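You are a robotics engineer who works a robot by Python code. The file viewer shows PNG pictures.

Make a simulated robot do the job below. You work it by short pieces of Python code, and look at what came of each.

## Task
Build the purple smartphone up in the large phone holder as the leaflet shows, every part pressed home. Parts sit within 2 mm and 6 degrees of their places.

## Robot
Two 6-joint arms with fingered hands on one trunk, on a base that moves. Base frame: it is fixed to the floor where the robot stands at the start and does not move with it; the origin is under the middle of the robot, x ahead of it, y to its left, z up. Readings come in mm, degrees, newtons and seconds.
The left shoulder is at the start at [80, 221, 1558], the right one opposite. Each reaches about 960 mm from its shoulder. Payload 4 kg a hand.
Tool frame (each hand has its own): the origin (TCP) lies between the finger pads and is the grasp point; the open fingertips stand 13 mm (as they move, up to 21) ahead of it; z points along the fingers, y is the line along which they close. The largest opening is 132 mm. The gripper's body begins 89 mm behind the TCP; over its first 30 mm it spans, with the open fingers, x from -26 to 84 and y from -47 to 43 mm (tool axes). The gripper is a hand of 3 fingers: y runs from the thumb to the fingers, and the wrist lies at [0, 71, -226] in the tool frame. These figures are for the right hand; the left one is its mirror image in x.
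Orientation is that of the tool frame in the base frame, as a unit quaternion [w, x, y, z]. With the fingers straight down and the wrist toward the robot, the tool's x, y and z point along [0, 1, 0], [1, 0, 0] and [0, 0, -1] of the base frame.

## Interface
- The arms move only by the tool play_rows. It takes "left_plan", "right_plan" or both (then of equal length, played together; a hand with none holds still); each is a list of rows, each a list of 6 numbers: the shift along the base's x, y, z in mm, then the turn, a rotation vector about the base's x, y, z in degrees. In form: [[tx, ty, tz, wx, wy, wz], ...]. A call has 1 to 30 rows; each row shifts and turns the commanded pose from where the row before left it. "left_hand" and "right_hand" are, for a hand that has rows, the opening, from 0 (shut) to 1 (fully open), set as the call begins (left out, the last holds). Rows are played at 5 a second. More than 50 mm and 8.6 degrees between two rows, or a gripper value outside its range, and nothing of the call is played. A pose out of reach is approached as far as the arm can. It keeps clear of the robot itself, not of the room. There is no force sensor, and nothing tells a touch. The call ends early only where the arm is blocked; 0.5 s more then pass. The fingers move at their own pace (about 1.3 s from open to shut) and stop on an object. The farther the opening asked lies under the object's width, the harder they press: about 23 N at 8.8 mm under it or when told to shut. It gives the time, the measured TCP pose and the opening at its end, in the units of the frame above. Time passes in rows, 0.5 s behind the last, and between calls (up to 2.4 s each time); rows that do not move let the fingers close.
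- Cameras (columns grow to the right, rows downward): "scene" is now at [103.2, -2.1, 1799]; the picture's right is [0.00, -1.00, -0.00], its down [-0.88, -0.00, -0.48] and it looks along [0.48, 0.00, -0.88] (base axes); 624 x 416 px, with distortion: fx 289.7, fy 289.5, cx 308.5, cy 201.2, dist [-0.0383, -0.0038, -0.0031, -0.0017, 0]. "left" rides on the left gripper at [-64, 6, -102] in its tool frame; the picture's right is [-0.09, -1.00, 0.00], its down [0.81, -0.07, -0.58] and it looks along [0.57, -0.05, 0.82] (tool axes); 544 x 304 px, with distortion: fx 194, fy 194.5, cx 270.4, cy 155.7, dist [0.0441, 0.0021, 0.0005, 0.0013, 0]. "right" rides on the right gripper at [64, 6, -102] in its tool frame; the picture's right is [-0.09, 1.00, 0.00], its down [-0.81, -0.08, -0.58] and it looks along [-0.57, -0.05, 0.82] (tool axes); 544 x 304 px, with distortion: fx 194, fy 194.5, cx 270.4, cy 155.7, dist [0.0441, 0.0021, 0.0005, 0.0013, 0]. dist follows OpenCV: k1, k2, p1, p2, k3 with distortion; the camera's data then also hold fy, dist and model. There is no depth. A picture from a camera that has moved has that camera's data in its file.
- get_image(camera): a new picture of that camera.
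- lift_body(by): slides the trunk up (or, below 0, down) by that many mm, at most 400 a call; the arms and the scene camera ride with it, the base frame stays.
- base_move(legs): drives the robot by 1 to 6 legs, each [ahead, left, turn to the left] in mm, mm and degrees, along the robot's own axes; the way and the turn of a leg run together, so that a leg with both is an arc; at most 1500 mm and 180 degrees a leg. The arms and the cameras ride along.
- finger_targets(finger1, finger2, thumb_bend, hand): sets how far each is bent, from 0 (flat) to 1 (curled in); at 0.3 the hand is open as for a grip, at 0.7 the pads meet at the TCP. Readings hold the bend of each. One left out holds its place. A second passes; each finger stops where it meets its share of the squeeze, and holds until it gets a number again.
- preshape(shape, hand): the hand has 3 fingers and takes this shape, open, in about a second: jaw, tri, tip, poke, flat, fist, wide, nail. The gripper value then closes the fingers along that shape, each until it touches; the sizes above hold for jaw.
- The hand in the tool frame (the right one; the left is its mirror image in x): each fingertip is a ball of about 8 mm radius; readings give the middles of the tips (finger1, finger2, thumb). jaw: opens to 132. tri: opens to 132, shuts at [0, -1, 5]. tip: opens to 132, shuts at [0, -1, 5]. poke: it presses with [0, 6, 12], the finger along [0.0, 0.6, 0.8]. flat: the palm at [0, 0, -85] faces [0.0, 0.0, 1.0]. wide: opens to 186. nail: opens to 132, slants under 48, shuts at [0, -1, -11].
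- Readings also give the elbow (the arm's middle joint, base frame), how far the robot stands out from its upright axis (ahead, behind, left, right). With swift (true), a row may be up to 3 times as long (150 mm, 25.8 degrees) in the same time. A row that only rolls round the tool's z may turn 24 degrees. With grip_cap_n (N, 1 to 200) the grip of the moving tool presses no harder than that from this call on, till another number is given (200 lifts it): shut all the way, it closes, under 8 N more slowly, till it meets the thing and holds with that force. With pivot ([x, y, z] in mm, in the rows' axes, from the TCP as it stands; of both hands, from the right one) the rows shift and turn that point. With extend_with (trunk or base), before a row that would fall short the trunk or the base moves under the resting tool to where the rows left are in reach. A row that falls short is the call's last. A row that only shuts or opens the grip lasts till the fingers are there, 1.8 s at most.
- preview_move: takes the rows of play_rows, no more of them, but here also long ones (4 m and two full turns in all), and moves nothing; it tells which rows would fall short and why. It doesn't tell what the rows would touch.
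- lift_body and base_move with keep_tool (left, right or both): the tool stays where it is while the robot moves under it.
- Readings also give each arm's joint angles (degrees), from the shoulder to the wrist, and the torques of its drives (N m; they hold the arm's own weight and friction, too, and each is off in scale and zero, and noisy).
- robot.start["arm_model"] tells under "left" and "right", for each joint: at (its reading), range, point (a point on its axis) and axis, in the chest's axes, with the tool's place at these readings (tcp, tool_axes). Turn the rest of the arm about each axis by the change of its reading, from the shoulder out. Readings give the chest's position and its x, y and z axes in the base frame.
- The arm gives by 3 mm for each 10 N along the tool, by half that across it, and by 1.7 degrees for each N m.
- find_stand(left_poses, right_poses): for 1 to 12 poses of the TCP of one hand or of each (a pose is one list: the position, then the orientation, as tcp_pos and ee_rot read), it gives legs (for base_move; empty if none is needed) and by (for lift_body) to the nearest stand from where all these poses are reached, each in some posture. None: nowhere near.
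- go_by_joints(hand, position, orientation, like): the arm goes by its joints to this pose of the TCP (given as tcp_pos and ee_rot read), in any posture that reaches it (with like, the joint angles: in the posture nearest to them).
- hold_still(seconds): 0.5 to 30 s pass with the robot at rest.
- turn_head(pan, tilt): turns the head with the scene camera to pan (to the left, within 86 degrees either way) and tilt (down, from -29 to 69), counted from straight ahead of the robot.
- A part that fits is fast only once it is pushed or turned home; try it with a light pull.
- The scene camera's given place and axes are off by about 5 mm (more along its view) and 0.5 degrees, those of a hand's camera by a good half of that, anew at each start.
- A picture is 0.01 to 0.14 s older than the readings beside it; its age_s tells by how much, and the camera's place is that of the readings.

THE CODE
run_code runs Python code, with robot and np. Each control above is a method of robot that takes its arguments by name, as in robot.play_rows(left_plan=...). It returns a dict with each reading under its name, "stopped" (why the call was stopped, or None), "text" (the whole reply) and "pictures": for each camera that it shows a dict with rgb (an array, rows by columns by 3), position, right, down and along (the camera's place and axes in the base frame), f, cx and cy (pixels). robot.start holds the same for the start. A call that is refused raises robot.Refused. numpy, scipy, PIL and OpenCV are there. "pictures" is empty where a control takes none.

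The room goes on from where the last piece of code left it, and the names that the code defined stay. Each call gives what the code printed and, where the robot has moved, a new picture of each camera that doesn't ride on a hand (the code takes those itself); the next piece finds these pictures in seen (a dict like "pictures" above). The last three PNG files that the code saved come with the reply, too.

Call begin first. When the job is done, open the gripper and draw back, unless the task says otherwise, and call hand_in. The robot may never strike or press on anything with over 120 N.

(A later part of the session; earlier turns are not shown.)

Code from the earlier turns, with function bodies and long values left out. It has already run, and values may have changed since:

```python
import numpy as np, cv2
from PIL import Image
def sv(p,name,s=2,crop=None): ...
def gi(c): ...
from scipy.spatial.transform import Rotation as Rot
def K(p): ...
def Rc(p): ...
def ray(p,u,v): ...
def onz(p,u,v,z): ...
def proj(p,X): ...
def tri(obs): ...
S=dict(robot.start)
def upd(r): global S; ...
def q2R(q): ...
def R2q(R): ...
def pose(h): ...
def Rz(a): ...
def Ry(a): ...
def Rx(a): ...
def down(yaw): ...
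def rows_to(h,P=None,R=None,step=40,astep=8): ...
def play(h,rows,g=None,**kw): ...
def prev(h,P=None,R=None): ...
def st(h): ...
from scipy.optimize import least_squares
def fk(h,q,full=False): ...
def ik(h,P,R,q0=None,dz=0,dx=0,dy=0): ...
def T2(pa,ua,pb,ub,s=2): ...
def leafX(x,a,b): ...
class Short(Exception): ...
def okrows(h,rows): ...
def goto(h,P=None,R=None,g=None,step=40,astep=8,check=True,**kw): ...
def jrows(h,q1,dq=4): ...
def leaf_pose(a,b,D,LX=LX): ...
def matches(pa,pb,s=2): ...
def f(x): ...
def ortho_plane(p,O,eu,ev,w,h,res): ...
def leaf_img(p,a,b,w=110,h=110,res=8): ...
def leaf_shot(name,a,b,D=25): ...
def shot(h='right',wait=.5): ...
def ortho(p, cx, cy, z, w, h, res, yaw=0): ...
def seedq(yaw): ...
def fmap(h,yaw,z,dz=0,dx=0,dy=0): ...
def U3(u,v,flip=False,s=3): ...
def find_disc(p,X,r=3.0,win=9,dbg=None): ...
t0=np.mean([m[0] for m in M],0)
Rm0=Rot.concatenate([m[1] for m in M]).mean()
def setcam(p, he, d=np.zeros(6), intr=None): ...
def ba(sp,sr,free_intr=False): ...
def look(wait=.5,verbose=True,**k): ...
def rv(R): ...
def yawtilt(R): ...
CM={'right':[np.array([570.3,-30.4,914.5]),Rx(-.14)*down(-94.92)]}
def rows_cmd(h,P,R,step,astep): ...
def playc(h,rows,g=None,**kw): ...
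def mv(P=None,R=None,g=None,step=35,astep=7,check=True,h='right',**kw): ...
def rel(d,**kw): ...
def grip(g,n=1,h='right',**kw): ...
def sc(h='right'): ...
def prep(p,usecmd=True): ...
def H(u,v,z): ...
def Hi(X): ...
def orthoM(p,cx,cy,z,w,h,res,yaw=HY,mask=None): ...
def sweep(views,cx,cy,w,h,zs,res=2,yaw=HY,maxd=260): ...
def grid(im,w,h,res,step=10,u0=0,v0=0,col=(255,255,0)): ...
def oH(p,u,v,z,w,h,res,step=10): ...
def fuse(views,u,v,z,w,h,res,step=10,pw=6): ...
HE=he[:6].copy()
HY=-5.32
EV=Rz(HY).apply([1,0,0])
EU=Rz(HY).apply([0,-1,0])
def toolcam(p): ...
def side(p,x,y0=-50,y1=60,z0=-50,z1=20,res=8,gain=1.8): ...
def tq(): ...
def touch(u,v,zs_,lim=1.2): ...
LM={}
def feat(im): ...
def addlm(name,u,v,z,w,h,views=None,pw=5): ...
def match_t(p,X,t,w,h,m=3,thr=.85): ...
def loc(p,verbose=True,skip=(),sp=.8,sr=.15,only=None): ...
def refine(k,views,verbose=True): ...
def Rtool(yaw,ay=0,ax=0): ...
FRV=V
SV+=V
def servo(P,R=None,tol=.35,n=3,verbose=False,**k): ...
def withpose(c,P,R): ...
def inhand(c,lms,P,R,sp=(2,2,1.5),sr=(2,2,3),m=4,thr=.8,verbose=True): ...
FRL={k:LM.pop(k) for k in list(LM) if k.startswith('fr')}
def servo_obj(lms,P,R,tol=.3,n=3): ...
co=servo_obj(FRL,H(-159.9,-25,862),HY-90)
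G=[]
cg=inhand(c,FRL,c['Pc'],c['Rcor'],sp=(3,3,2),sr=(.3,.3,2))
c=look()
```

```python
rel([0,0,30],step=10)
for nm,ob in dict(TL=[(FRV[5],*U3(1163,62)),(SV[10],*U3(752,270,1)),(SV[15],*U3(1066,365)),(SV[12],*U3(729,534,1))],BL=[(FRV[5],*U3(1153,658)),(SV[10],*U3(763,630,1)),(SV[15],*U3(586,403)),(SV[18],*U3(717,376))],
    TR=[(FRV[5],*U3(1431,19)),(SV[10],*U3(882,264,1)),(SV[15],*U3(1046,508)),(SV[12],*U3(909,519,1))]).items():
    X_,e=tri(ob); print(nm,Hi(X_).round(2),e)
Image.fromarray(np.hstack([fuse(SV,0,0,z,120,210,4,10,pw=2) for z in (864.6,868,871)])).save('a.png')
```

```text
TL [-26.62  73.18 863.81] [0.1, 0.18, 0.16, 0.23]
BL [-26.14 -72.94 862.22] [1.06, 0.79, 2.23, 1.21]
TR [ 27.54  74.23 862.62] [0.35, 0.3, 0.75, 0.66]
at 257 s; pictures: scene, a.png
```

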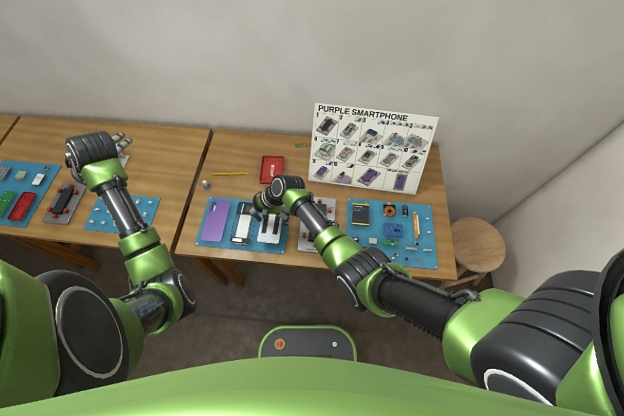

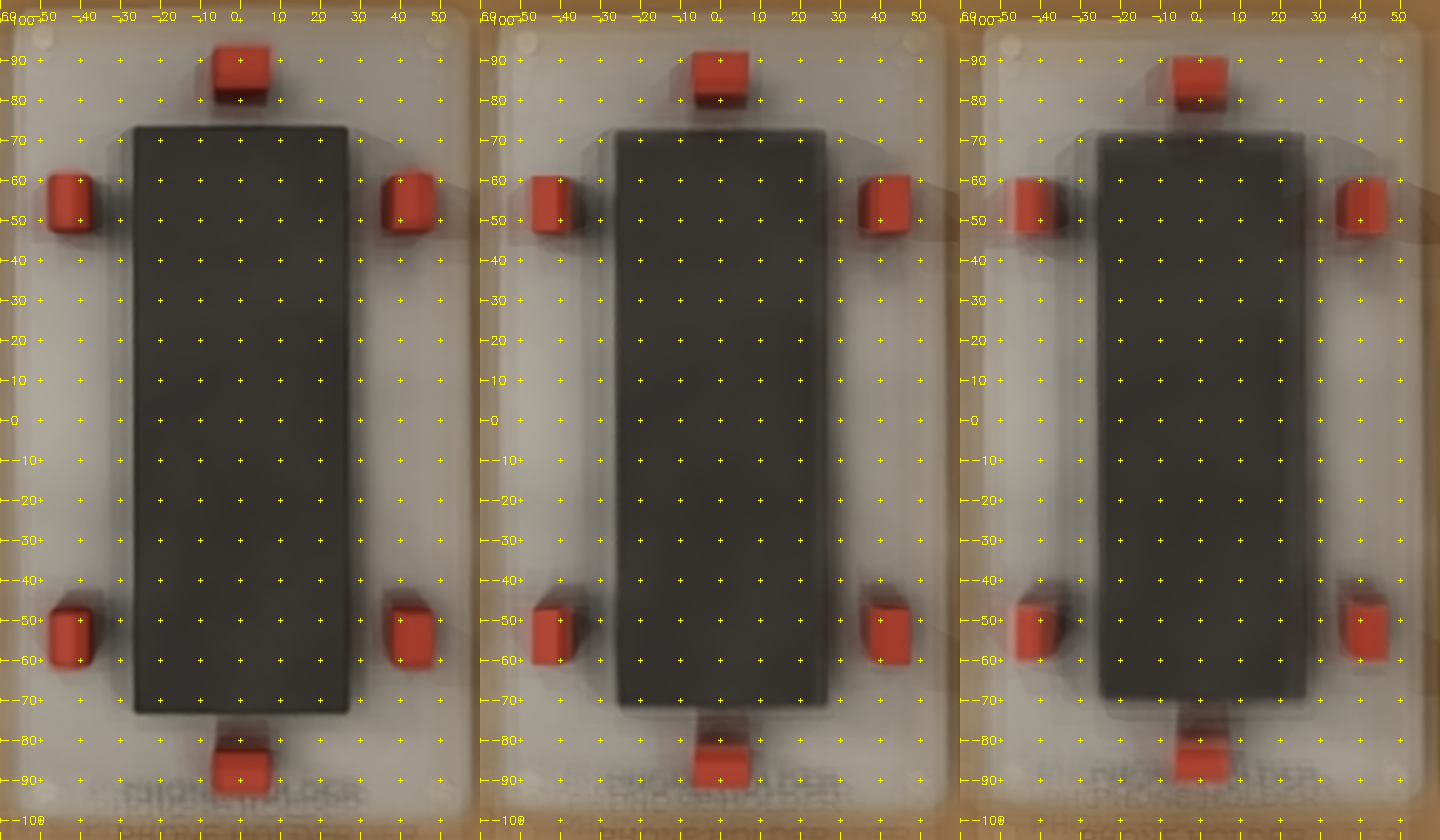

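```python
def shiftpose(P,R,src,dst,dyaw=0):
    # rigid move that takes the point src to dst with a turn dyaw about it
    T=Rz(dyaw); return np.array(dst)+T.apply(np.array(P)-src),T*R
FC=H(-159.85,-25.05,852.7)
c=prep(shot('right',0)); ci=inhand(c,FRL,cg['Pc'],cg['Rcor'])
P,R=shiftpose(ci['Pc'],ci['Rcor'],FC,H(0,0,864.3+25))
mv(P,R,step=25); c=servo(P,R,verbose=True); ci=inhand(c,FRL,cg['Pc'],cg['Rcor'])
P,R=shiftpose(ci['Pc'],ci['Rcor'],FC,H(0,0,864.3+7)); mv(P+CM['right'][0]-c['Pc'],step=8); c=servo(P,R,verbose=True); ci=inhand(c,FRL,cg['Pc'],cg['Rcor'])
sv(c,'a.png',3); sc()
```

```text
inhand {'frO3': 0.08, 'frS1': 0.09, 'frS2': 0.05, 'frS3': 0.11, 'frS4': 0.02} d [ 0.29  0.53 -0.06 -0.22  0.51  0.24]
loc {'lBR': 0.04, 'lTR': 0.01} d [-0.18 -0.16  0.58  0.04  0.06 -0.  ]
loc {'lBR': 0.04, 'lTR': 0.01} d [-0.11  0.11  1.18  0.07  0.05  0.01]
loc {'hBR': 0.06, 'lBR': 0.06, 'lTR': 0.02} d [ 0.15  0.08  1.37 -0.07 -0.05 -0.01]
loc {'lBR': 0.04, 'lTR': 0.01} d [-0.57 -0.26  0.67  0.03  0.02  0.1 ]
servo [-0.21, -0.05, 893.8] [-90.04, -0.27, 0.39] n 2 cmd-vis [ 0.7 -0.1 -0.7]
inhand {'frO3': 0.22, 'frS1': 0.16, 'frS2': 0.04, 'frS3': 0.2, 'frS4': 0.11} d [ 0.17  0.52 -0.07 -0.15  0.5   0.18]
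loc {'lBR': 0.02, 'lTR': 0.01} d [-0.23  0.07  0.67  0.04  0.01  0.05]
loc {'hBL': 0.1, 'hBR': 0.1, 'lBR': 0.05, 'lTR': 0.02} d [-0.2   0.04  0.45 -0.11 -0.07 -0.07]
loc {'hBL': 0.09, 'lBR': 0.06, 'lTR': 0.01} d [-0.06  0.3   0.87 -0.01  0.04 -0.03]
loc {'lBR': 0.04, 'lTR': 0.01} d [-0.13 -0.37  0.53  0.03  0.    0.07]
servo [-0.54, 0.66, 875.9] [-89.75, -0.47, 0.38] n 2 cmd-vis [ 0.4 -0.3 -0.9]
inhand {'frO3': 0.29, 'frS1': 0.18, 'frS2': 0.04, 'frS3': 0.24, 'frS4': 0.15} d [ 0.13  0.52 -0.14 -0.17  0.52  0.17]
t 264.8 cmd [620.9 -35.8 875. ] [-95.2  -0.6   0.5] read-cmd [-0.8  1.5  0.5] gap 69.3 tips [[11.6, 43.6, 5.3], [-12.4, 42.7, 4.7], [0.2, -43.2, 3.8]] bend [0.49, 0.49, 0.49]
at 265 s; pictures: scene, a.png
```

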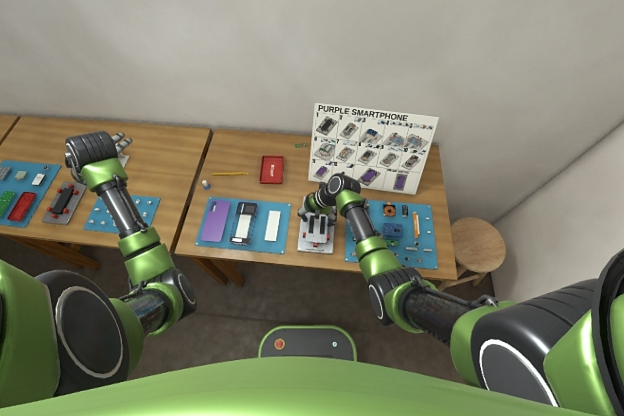

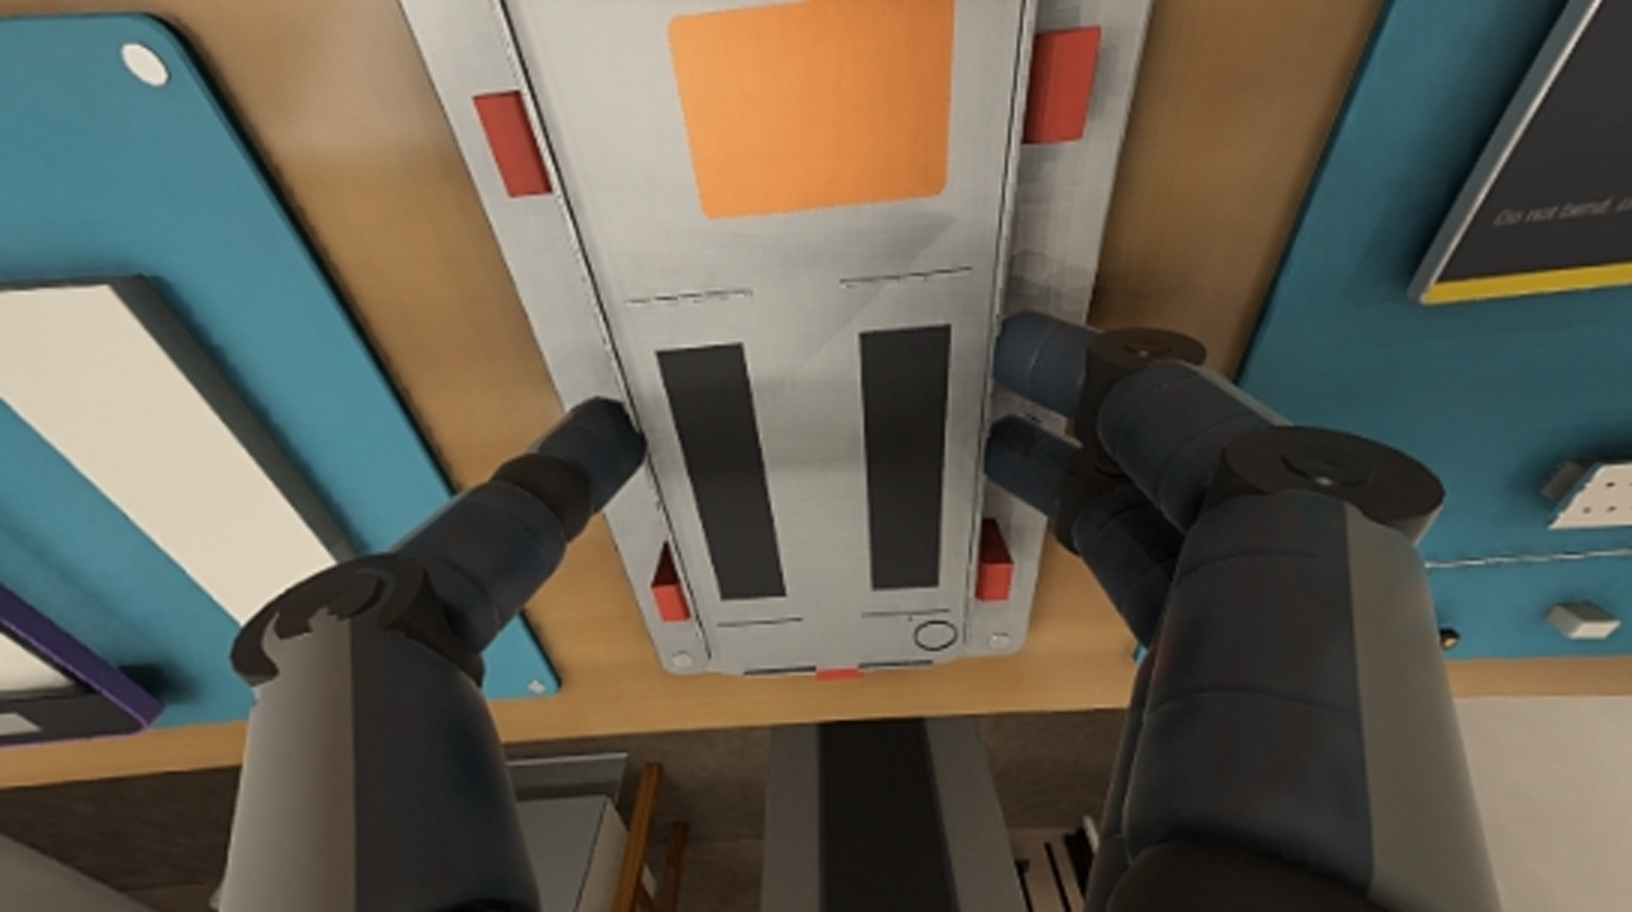

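```python
def prep(p,usecmd=True):
    p['pos0']=np.array(p['position'],float); p['Rc0']=Rot.from_matrix(Rc(p).T)
    Rt=p['Rc0']*Rm0.inv(); Pt=p['pos0']-Rt.apply(t0); p['Pcam']=Pt; p['Rcam']=Rt
    p['cmd']=CM['right'][0].copy(); p['cmdR']=CM['right'][1]
    if usecmd:
        Pt=.7*(p['cmd']-BIAS)+.15*Pt+.15*p['tcp']; Rt=Rot.concatenate([Rt,p['R'],p['cmdR'],p['cmdR']]).mean()
    p['Rt']=Rt; p['Pt']=Pt
    return setcam(p,HE)
BIAS=np.array([.3,-.4,-.2])
rel(-.4*EV+.2*EU)
for i in range(6):
    rel([0,0,-1.5]); c=look(verbose=False,wait=0); ci=inhand(c,FRL,cg['Pc'],cg['Rcor'],verbose=False)
    T=c['Rcor']*ci['Rcor'].inv(); fc=c['Pc']+T.apply(FC-ci['Pc'])
    print(CM['right'][0][2].round(1),Hi(c['Pc']).round(2),c['nfid'],'frame',Hi(fc).round(2),np.degrees(T.as_rotvec()).round(2),tq())
sv(c,'a.png',3)
```

```text
873.5 [-6.9000e-01 -7.0000e-02  8.7424e+02] 2 frame [-1.9000e-01 -3.7000e-01  8.6914e+02] [-0.23 -0.23  0.28] [-0.77 17.01  0.55  7.45  0.59 -0.09 -0.04]
872.0 [-9.3000e-01 -5.0000e-02  8.7299e+02] 4 frame [-4.200e-01 -3.400e-01  8.679e+02] [-0.4  -0.22  0.25] [-1.26 17.15  0.11  7.83  0.53 -0.07 -0.11]
870.5 [-8.2000e-01  3.0000e-02  8.7181e+02] 4 frame [-3.20e-01 -2.70e-01  8.67e+02] [ 0.14 -0.05  0.03] [-1.250e+00  1.573e+01  6.400e-01  6.540e+00  4.400e-01 -1.300e-01
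 -1.000e-02]
869.0 [-6.1000e-01  2.3000e-01  8.7148e+02] 3 frame [-9.0000e-02 -6.0000e-02  8.6685e+02] [ 0.2  -0.01 -0.01] [-1.37 15.54  0.02  6.34  0.51 -0.2  -0.03]
867.5 [-4.5000e-01  4.8000e-01  8.6932e+02] 2 frame [-5.0000e-02  2.2000e-01  8.6493e+02] [ 0.13 -0.02  0.07] [-1.18 15.23  0.2   6.02  0.32 -0.12 -0.04]
866.0 [-7.6000e-01  6.9000e-01  8.6864e+02] 2 frame [-1.5000e-01  3.0000e-01  8.6478e+02] [ 0.18 -0.02  0.07] [-2.12 14.81  0.24  4.73  0.4  -0.02 -0.18]
at 269 s; pictures: scene, a.png
```

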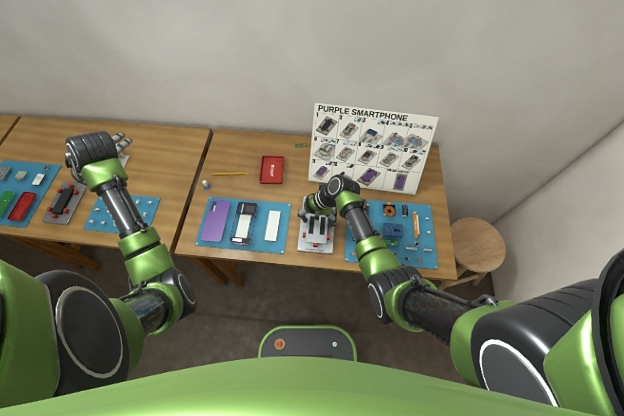

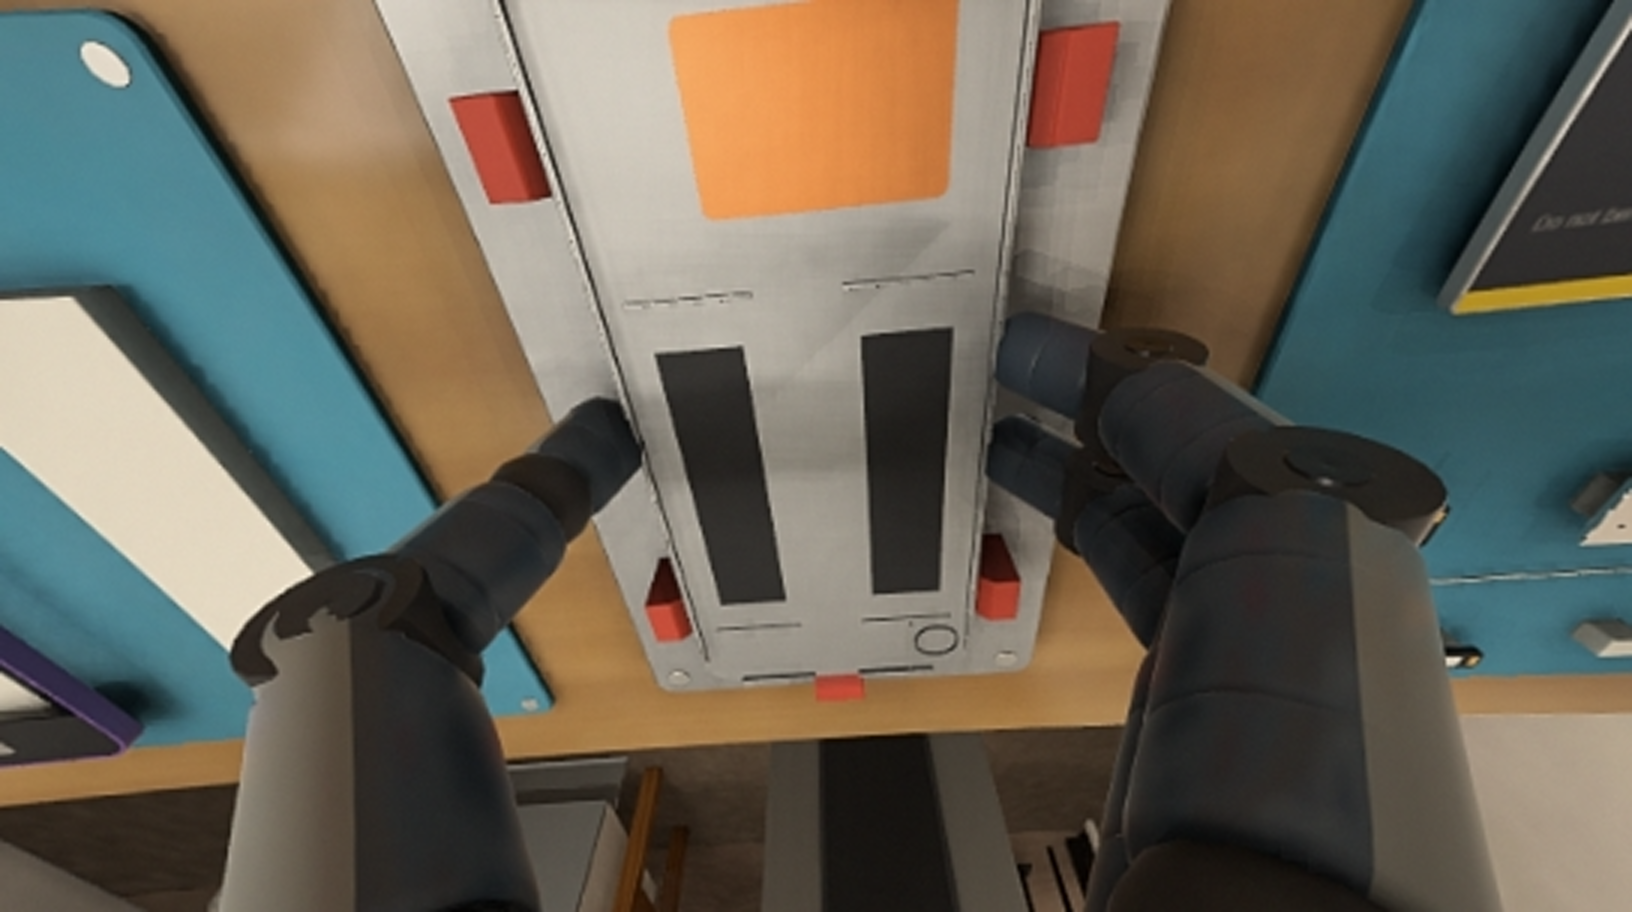

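```python
np.set_printoptions(suppress=True,linewidth=160)
for dz in (2,2,1.5,1.5):
    rel([0,0,dz]); c=look(verbose=False,wait=0); ci=inhand(c,FRL,cg['Pc'],cg['Rcor'],verbose=False)
    T=c['Rcor']*ci['Rcor'].inv(); fc=c['Pc']+T.apply(FC-ci['Pc'])
    print(CM['right'][0][2].round(1),Hi(c['Pc']).round(2),c['nfid'],'frame',Hi(fc).round(2),np.degrees(T.as_rotvec()).round(2),tq())
rel([0,0,-3.5]); grip(88/132,2); rel([0,0,30],step=10); sc()
```

```text
868.0 [ -0.72   0.71 869.02] 2 frame [ -0.06   0.29 865.08] [ 0.07 -0.04  0.06] [-1.03 14.39  0.19  6.66  0.27 -0.14 -0.1 ]
870.0 [ -0.32   0.41 870.15] 2 frame [  0.27   0.13 865.45] [ 0.05 -0.08  0.03] [-1.09 15.34  0.77  8.28  0.29 -0.19 -0.01]
871.5 [ -0.81   0.73 872.16] 3 frame [ -0.17   0.45 867.22] [-0.3  -0.34  0.31] [-1.28 15.82  0.31  7.93  0.56 -0.12  0.03]
873.0 [ -0.53   0.79 873.29] 3 frame [  0.08   0.5  868.35] [-0.25 -0.24  0.22] [-1.56 15.77  0.8   7.62  0.36 -0.38  0.  ]
t 274.1 cmd [620.5 -36.  899.5] [-95.2  -0.6   0.5] read-cmd [-0.5  1.4  0.9] gap 87.3 tips [[12.2, 52.0, 4.8], [-12.0, 50.6, 4.5], [-0.4, -52.4, 4.1]] bend [0.44, 0.44, 0.43]
at 274 s; pictures: scene
```

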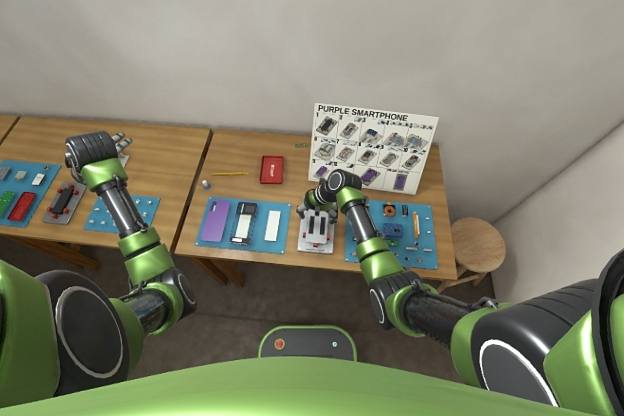

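```python
def survey(pts,shape='wide',verbose=False):
    if S['right_shape']!=shape: upd(robot.preshape(shape=shape,hand='right'))
    V=[]
    for u,v,z,R in pts:
        try: mv(H(u,v,z),R); V.append(look(verbose=verbose,sp=1.5))
        except Short as e: print(str(e)[:200])
    print('nfid',[c['nfid'] for c in V],'cmd-vis',np.mean([c['cmd']-c['Pc'] for c in V],0).round(2))
    return V
def objfit(views,lms,src,dst,dyaw=0,m=4,thr=.8,verbose=True,tilt=True):
    # object's landmarks (mat frame) -> pose near dst ; returns centre, rotvec
    x=np.r_[np.array(dst,float),0,0,dyaw]
    for it in range(3):
        T=Rot.from_rotvec(np.radians(x[3:])); ob=[]
        for i,c in enumerate(views):
            q=withpose(c,src+T.inv().apply(c['Pc']-x[:3]),T.inv()*c['Rcor'])
            for k,L in lms.items():
                d=match_t(q,L['X'],L['t'],L['w'],L['h'],m=m,thr=thr)
                if d: ob.append((c,L['X'],d[0]))
        if not ob: print('no match'); return None
        x0=np.r_[np.array(dst,float),0,0,dyaw]; sg=np.array([5,5,3,3 if tilt else .01,3 if tilt else .01,10])
        def f(x):
            T=Rot.from_rotvec(np.radians(x[3:])); return np.concatenate([(proj(c,x[:3]+T.apply(X-src))[0]-uv)/.2 for c,X,uv in ob]+[(x-x0)/sg])
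        s=least_squares(f,x,loss='cauchy',f_scale=2.5); x=s.x
    if verbose: print('objfit n',len(ob),'centre',Hi(x[:3]).round(2),'rot',x[3:].round(2),'rms',(np.sqrt(np.mean(s.fun[:-6]**2))*.2).round(2))
    return x
RT=Rtool(HY-90,30)
mv(H(0,0,910),HY-90)
HV=[(0,0,910,RT),(-50,30,915,RT),(50,30,915,RT),(0,70,905,RT)]
V=survey(HV); x=objfit(V,FRL,FC,H(0,0,865))
Image.fromarray(fuse(V,0,0,x[2]+2.2,110,200,5,10,pw=2)).save('a.png')
```

```text
nfid [8, 7, 10, 4] cmd-vis [ 0.21 -1.28 -0.35]
objfit n 29 centre [ -0.07  -0.21 864.9 ] rot [ 0.05  0.04 -0.02] rms 0.13
at 283 s; pictures: scene, a.png
```

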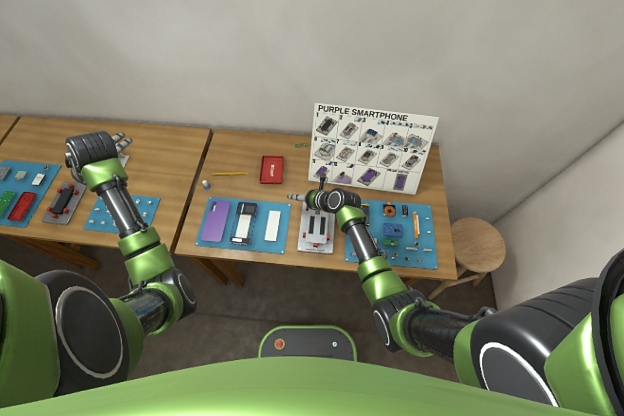

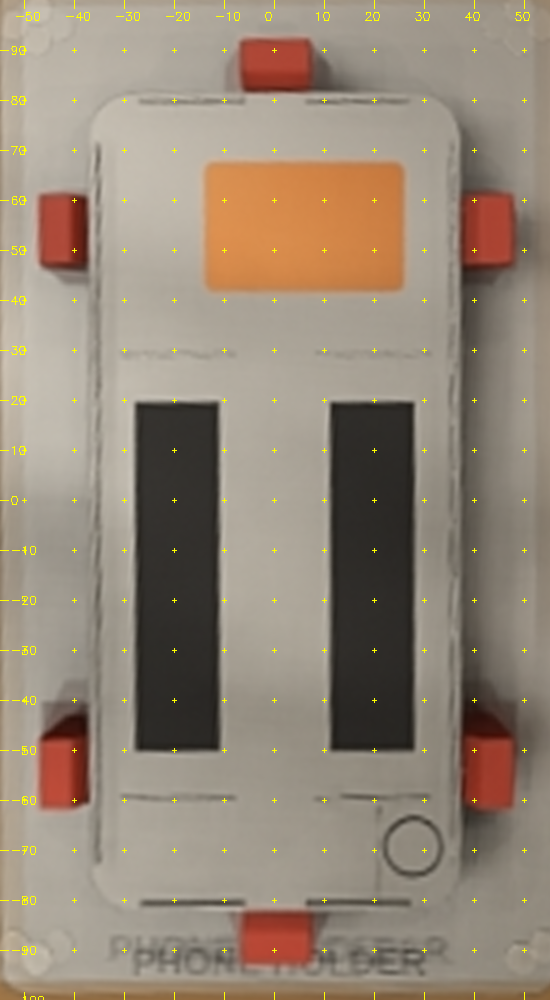

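```python
def movedlm(lms,src,x):
    T=Rot.from_rotvec(np.radians(x[3:])); return {k:dict(L,X=x[:3]+T.apply(L['X']-src)) for k,L in lms.items()}
LM.update(movedlm(FRL,FC,x))
def jac(h='right'):
    q=np.array(S[h+'_joint angles'],float); P=fk(h,q)[0]; J=[]
    for i in range(7):
        d=q.copy(); d[i]+=.1; J.append((fk(h,d)[0]-P)/np.radians(.1)/1000)
    return np.array(J)
TW=1/np.array([1,1,1e9,.6,.12,.15,.12])
def fz(t0_):
    j=jac()[:,2]; return float(-((tq()-t0_)*TW)@(j*TW)/((j*TW)@(j*TW)))
def press(u,v,zc,depth,yaw=None,pre=3,step=1.,back=15,loc_=True):
    # zc: TCP height at which contact is expected
    mv(H(u,v,zc+back)+BIAS,yaw); mv(H(u,v,zc+pre)+BIAS,step=6,check=False); t0_=tq(); z=zc+pre; out=[]
    while z>zc-depth+.01:
        z-=step; mv(H(u,v,z)+BIAS,check=False)
        if loc_: c=look(verbose=False,wait=0,sp=2.5); out.append(c); print(round(z,1),Hi(c['Pc']).round(2),c['nfid'],'F',round(fz(t0_),1),np.array(S['right_fingertips'])[:,1:].ravel())
    upd(robot.hold_still(seconds=.5)); print('F',round(fz(t0_),1))
    mv(H(u,v,zc+back)+BIAS,step=6,check=False); return out
BIAS=np.array([.3,-.9,-.3])
mv(H(0,0,910),HY-90); upd(robot.preshape(shape='jaw',hand='right')); grip(.1,grip_cap_n=200)
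o=press(0,0,880.8,6)
V=survey(HV); x=objfit(V,FRL,FC,H(0,0,865))
```

```text
882.8 [ -0.05  -0.49 883.32] 6 F -1.9 [ 14.1   5.3  14.    5.3 -16.1   4.6]
881.8 [  0.3   -0.68 882.17] 7 F -1.1 [ 14.1   5.3  14.    5.3 -16.1   4.6]
880.8 [ -0.57   0.09 881.26] 6 F 1.5 [ 15.1   4.7  14.    5.3 -15.3   4.3]
879.8 [ -0.5    0.09 881.21] 6 F 1.9 [ 15.1   4.7  14.    5.3 -15.3   4.3]
878.8 [ -0.53   0.09 881.17] 6 F 4.6 [ 15.1   4.7  15.2   4.3 -15.3   4.3]
877.8 [ -0.95   0.16 881.35] 7 F 6.9 [ 15.1   4.7  15.2   4.3 -15.3   4.3]
876.8 [ -1.01   0.19 881.18] 6 F 6.5 [ 15.1   4.7  15.2   4.3 -15.3   4.3]
875.8 [ -0.62   0.15 881.17] 7 F 7.7 [ 14.1   5.3  13.6   4.9 -15.3   4.3]
874.8 [ -0.59   0.22 881.31] 6 F 8.9 [ 14.1   5.3  13.6   4.9 -15.3   4.3]
F 9.3
nfid [17, 14, 17, 10] cmd-vis [ 0.37 -1.35 -0.27]
objfit n 29 centre [  0.06  -0.09 864.94] rot [ 0.01  0.07 -0.03] rms 0.09
at 305 s; pictures: scene
```

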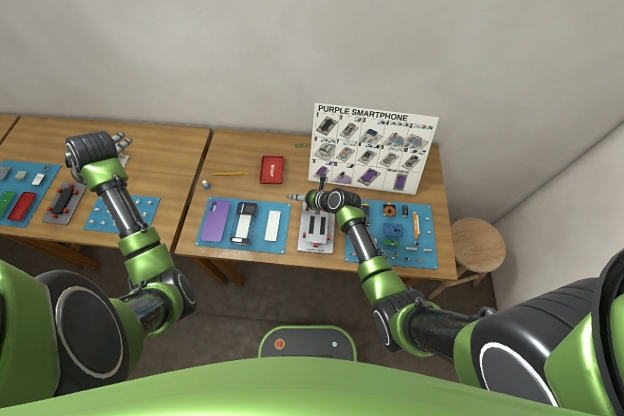

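```python
FX=x.copy(); LM.update(movedlm(FRL,FC,x))
mv(H(0,0,910),HY-90); upd(robot.preshape(shape='jaw',hand='right')); grip(86/132)
mv(H(0,0,880)+BIAS); c=servo(H(0,0,871),HY-90)
FRH={k:LM.pop(k) for k in FRL}
grip(0,grip_cap_n=6); grip(0,2); sc(); t0_=tq()
for dz in (0,1.5,1.5,1.5):
    rel([0,0,dz]); c=prep(shot('right',0)); ci=inhand(c,FRH,c['Pc'],c['Rcor'],sp=(3,3,3),sr=(1,1,1),verbose=False)
    print(CM['right'][0][2].round(1),'tool vs frame',Hi(ci['Pc']).round(2),'read',c['tcp'][2],c['Pcam'][2].round(1),'F',round(fz(t0_),1),S['right_finger_gap'])
rel([0,0,-4.5]); grip(86/132,2); rel([0,0,30],step=10); LM.update(FRH)
```

```text
servo [0.09, -0.17, 871.09] [-89.83, 0.05, -0.05] n 8 cmd-vis [ 0.1 -1.4 -0.5]
t 313.6 cmd [619.7 -37.5 870.6] [-95.   -0.    0.2] read-cmd [-0.7  1.8  0.4] gap 71.4 tips [[12.2, 44.3, 5.1], [-12.3, 44.5, 5.0], [-0.1, -43.4, 3.8]] bend [0.48, 0.48, 0.49]
870.6 tool vs frame [ -0.24  -0.3  870.56] read 871.0 870.1 F -0.5 71.4
872.1 tool vs frame [ -0.09  -0.36 871.12] read 871.7 870.7 F -0.5 71.3
873.6 tool vs frame [  0.09  -0.75 872.07] read 871.9 872.9 F -0.9 71.4
875.1 tool vs frame [  0.37  -0.82 875.07] read 874.1 874.9 F 2.4 68.9
at 319 s; pictures: scene
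```

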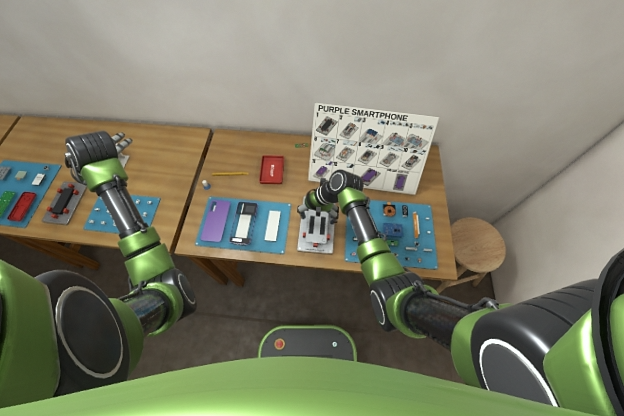

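```python
mv(H(0,0,915))
V=survey([(-120,-30,910,RT),(-160,-50,900,RT),(-160,20,900,RT),(-200,-20,905,RT)])
RSV=V
Image.fromarray(np.hstack([fuse(V,-160,-25,852.7,80,170,6,10,pw=2),oH(V[0],-160,-25,852.7,80,170,6),oH(V[3],-160,-25,852.7,80,170,6)])).save('a.png')
```

```text
nfid [7, 4, 4, 3] cmd-vis [-0.04 -1.49  0.37]
at 327 s; pictures: scene, a.png
```

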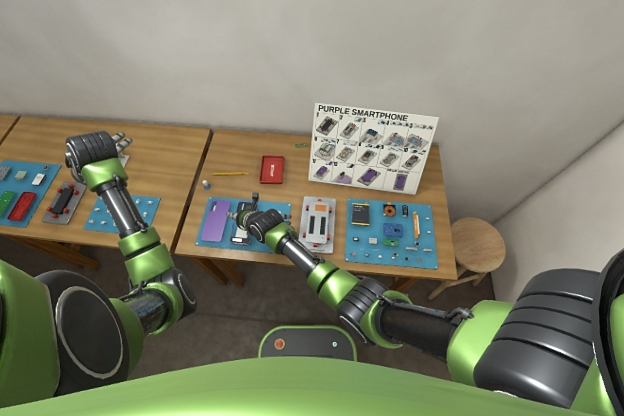

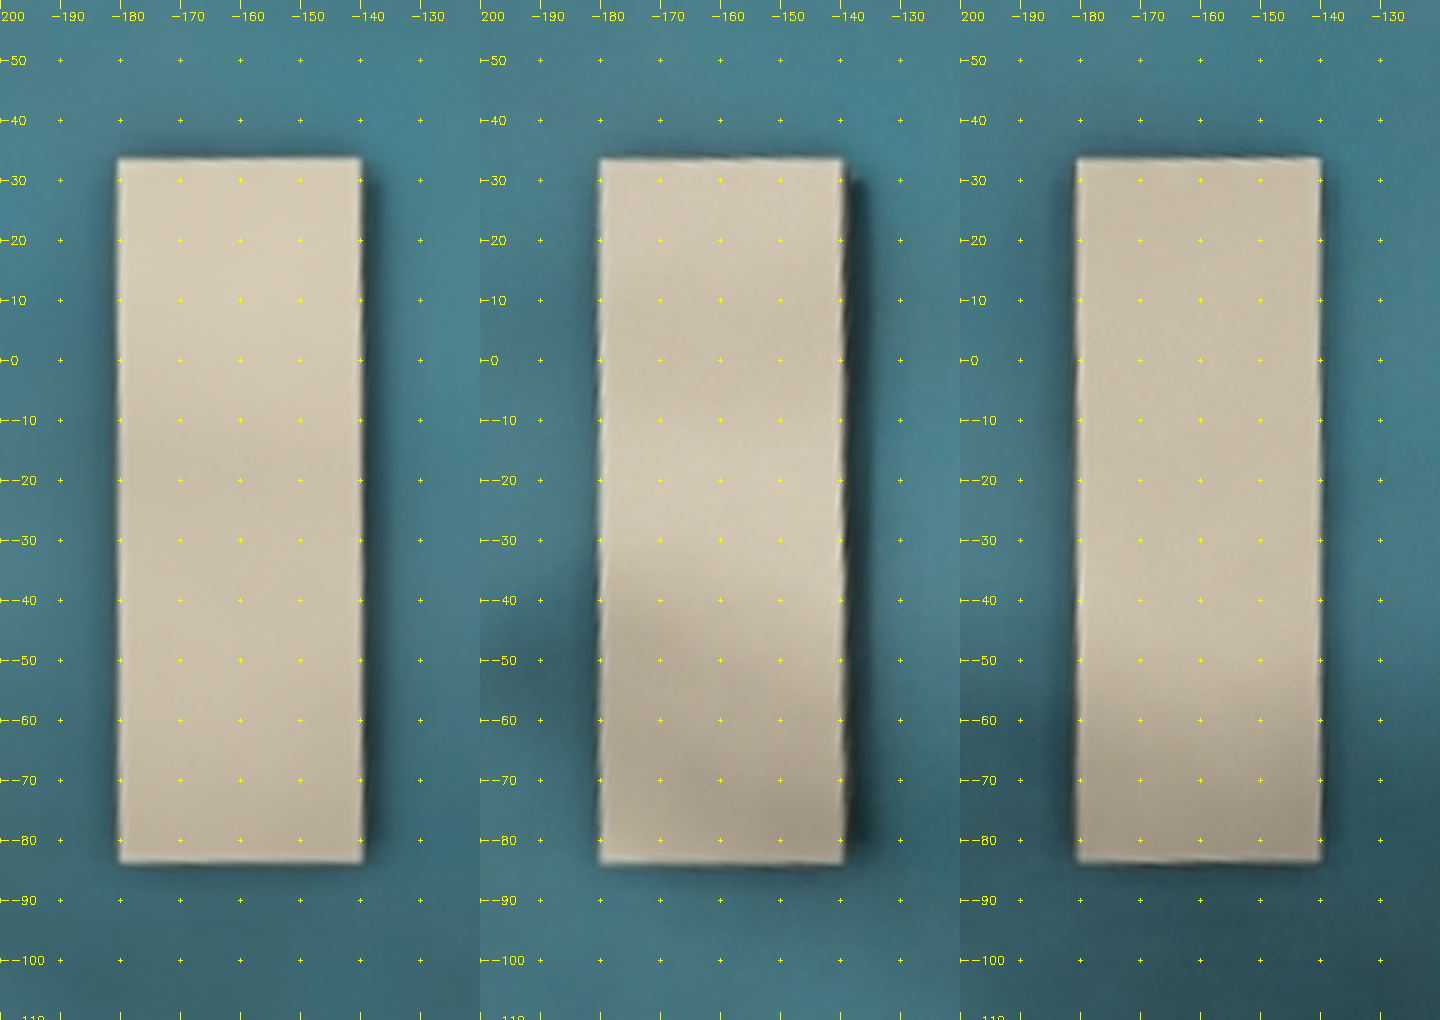

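```python
for nm,u,v in (('fris1',-180.3,33.7),('fris2',-139.7,33.7),('fris3',-180.3,-83.7),('fris4',-139.7,-83.7)): addlm(nm,u,v,852.7,8,8,RSV); LM[nm]['s']=.3
mv(H(-160,-15,900),HY-90); upd(robot.preshape(shape='nail',hand='right'))
for w in (70,60,54,50,47):
    grip(w/132); print(w,S['right_finger_gap'],np.array(S['right_fingertips'])[:,1:].ravel())
BIAS=np.array([0,-1.4,.2])
mv(H(-160,-15,862)+BIAS); c=servo(H(-160,-15,862),HY-90); BIAS=CM['right'][0]-c['Pc']
G=[]
for d in (7,5,3.5,2.5,1.5,.7):
    mv(H(-160,-15,852.7-d-2.2)+BIAS,step=5,check=False); c0=look(verbose=False,wait=0,sp=1.5)
    grip(0,grip_cap_n=3); grip(0,2); c=look(verbose=False,wait=0,sp=1.5); G.append(c)
    print(d,'z',c0['Pc'][2].round(2),c['Pc'][2].round(2),c['nfid'],'gap',S['right_finger_gap'],np.array(S['right_fingertips'])[:,1:].ravel())
    grip(47/132,2)
mv(H(-160,-15,880))
sv(np.vstack([np.hstack([G[i]['rgb'][100:200,180:380],G[i+1]['rgb'][100:200,180:380]]) for i in (0,2,4)]),'a.png',4)
```

```text
70 70.2 [ 43.4   3.7  42.9   3.9 -44.2   3.3]
60 61.2 [ 38.2  -2.2  38.   -2.  -38.2  -2.7]
54 54.3 [ 34.6  -7.   34.9  -6.1 -36.8  -7.8]
50 50.7 [ 32.3  -8.2  31.   -9.3 -34.1 -10.3]
47 40.9 [ 29.3 -10.8  29.9  -9.7 -28.8 -12.3]
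servo [-160.37, -14.7, 862.05] [-89.82, 0.05, -0.02] n 5 cmd-vis [-0.7 -2.  -0. ]
7 z 843.46 843.46 5 gap 37.3 [ 27.4 -10.2  27.7 -11.  -28.4 -11.9]
5 z 845.89 847.11 5 gap 33.1 [ 24.1 -10.2  23.2 -11.1 -23.9 -12.4]
3.5 z 847.41 848.53 5 gap 29.7 [ 24.6 -10.3  25.3 -10.3 -22.2 -11.7]
2.5 z 848.23 848.88 5 gap 29.4 [ 24.2 -10.4  23.5  -9.5 -23.  -12.3]
1.5 z 849.17 849.8 6 gap 28.7 [ 24.  -10.8  24.6  -9.9 -21.7 -12.9]
0.7 z 849.86 850.17 5 gap 19.4 [ 22.2 -11.1   7.4 -12.3 -21.7 -12.2]
at 363 s; pictures: scene, a.png
```

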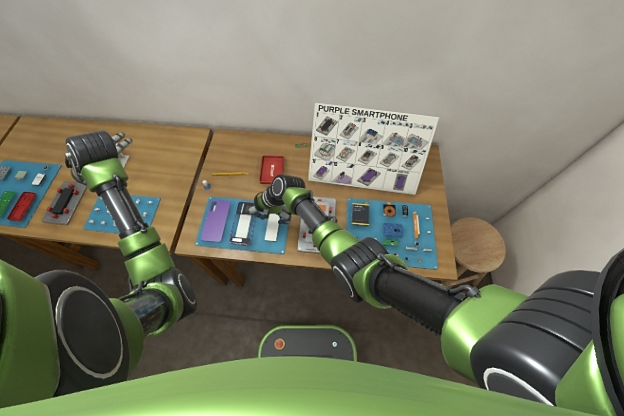

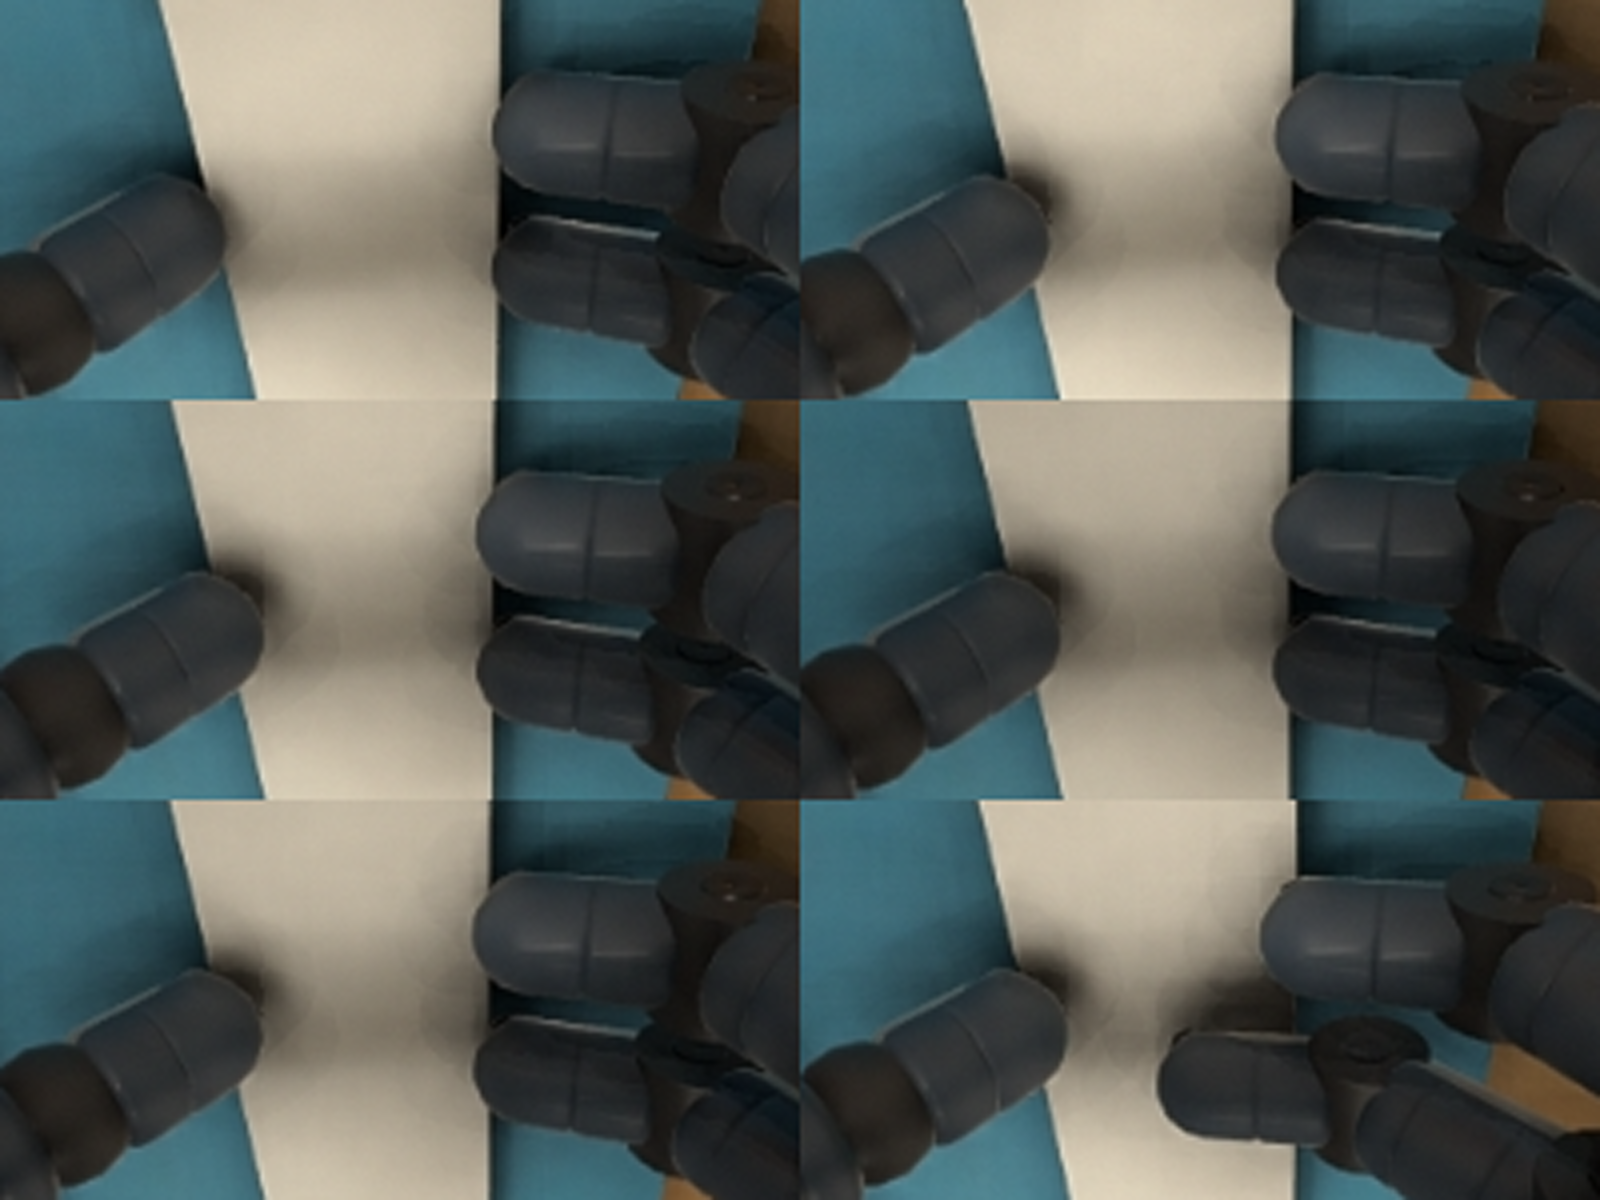

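```python
rows,Ps=jrows('left',[38,8,0,128,-30,-90,-60],6); print(Ps.round(0)[[0,-1]]); ok,t=okrows('left',rows); print(t)
if ok and Ps[:,2].min()>1150: play('left',rows); st('left')
BIAS=np.array([0,-1.4,0.])
mv(H(-120,-15,915))
V=survey([(0,-40,895,RT),(0,0,895,RT),(0,50,895,RT),(-35,50,895,RT),(35,50,895,RT),(0,90,895,RT),(0,100,900,Rtool(HY-90,50)),(0,20,890,down(HY-90)),(0,-60,890,down(HY-90)),(35,-40,895,RT),(-35,-40,895,RT)])
FV=V
Image.fromarray(np.hstack([oH(V[i],0,55,867.1,90,70,9,10) for i in (2,6)])).save('a.png')
Image.fromarray(np.hstack([oH(V[i],0,55,867.1,90,70,9,10) for i in (3,4)])).save('b.png')
Image.fromarray(np.hstack([oH(V[i],0,-60,867.1,90,60,9,10) for i in (0,8)])).save('c.png')
```

```text
[[ 667.  560. 1168.]
 [ 577.  596. 1285.]]
every row is in reach
left fingertips at the last pose, as now bent (base frame): [[630.0, 542.0, 1304.0], [632.0, 557.0, 1323.0], [536.0, 644.0, 1250.0]]
left t 364.6 [ 579.4  593.9 1283. ] rv [ 48.  -44.8 -26.4] gap 132.1 J [37.8, 7.7, 0.0, 128.0, -30.5, -89.7, -59.7] chestz 1558.8
nfid [15, 15, 13, 12, 13, 7, 8, 14, 9, 14, 12] cmd-vis [-0.36 -1.47 -0.46]
at 387 s; pictures: scene, a.png, b.png, c.png
```

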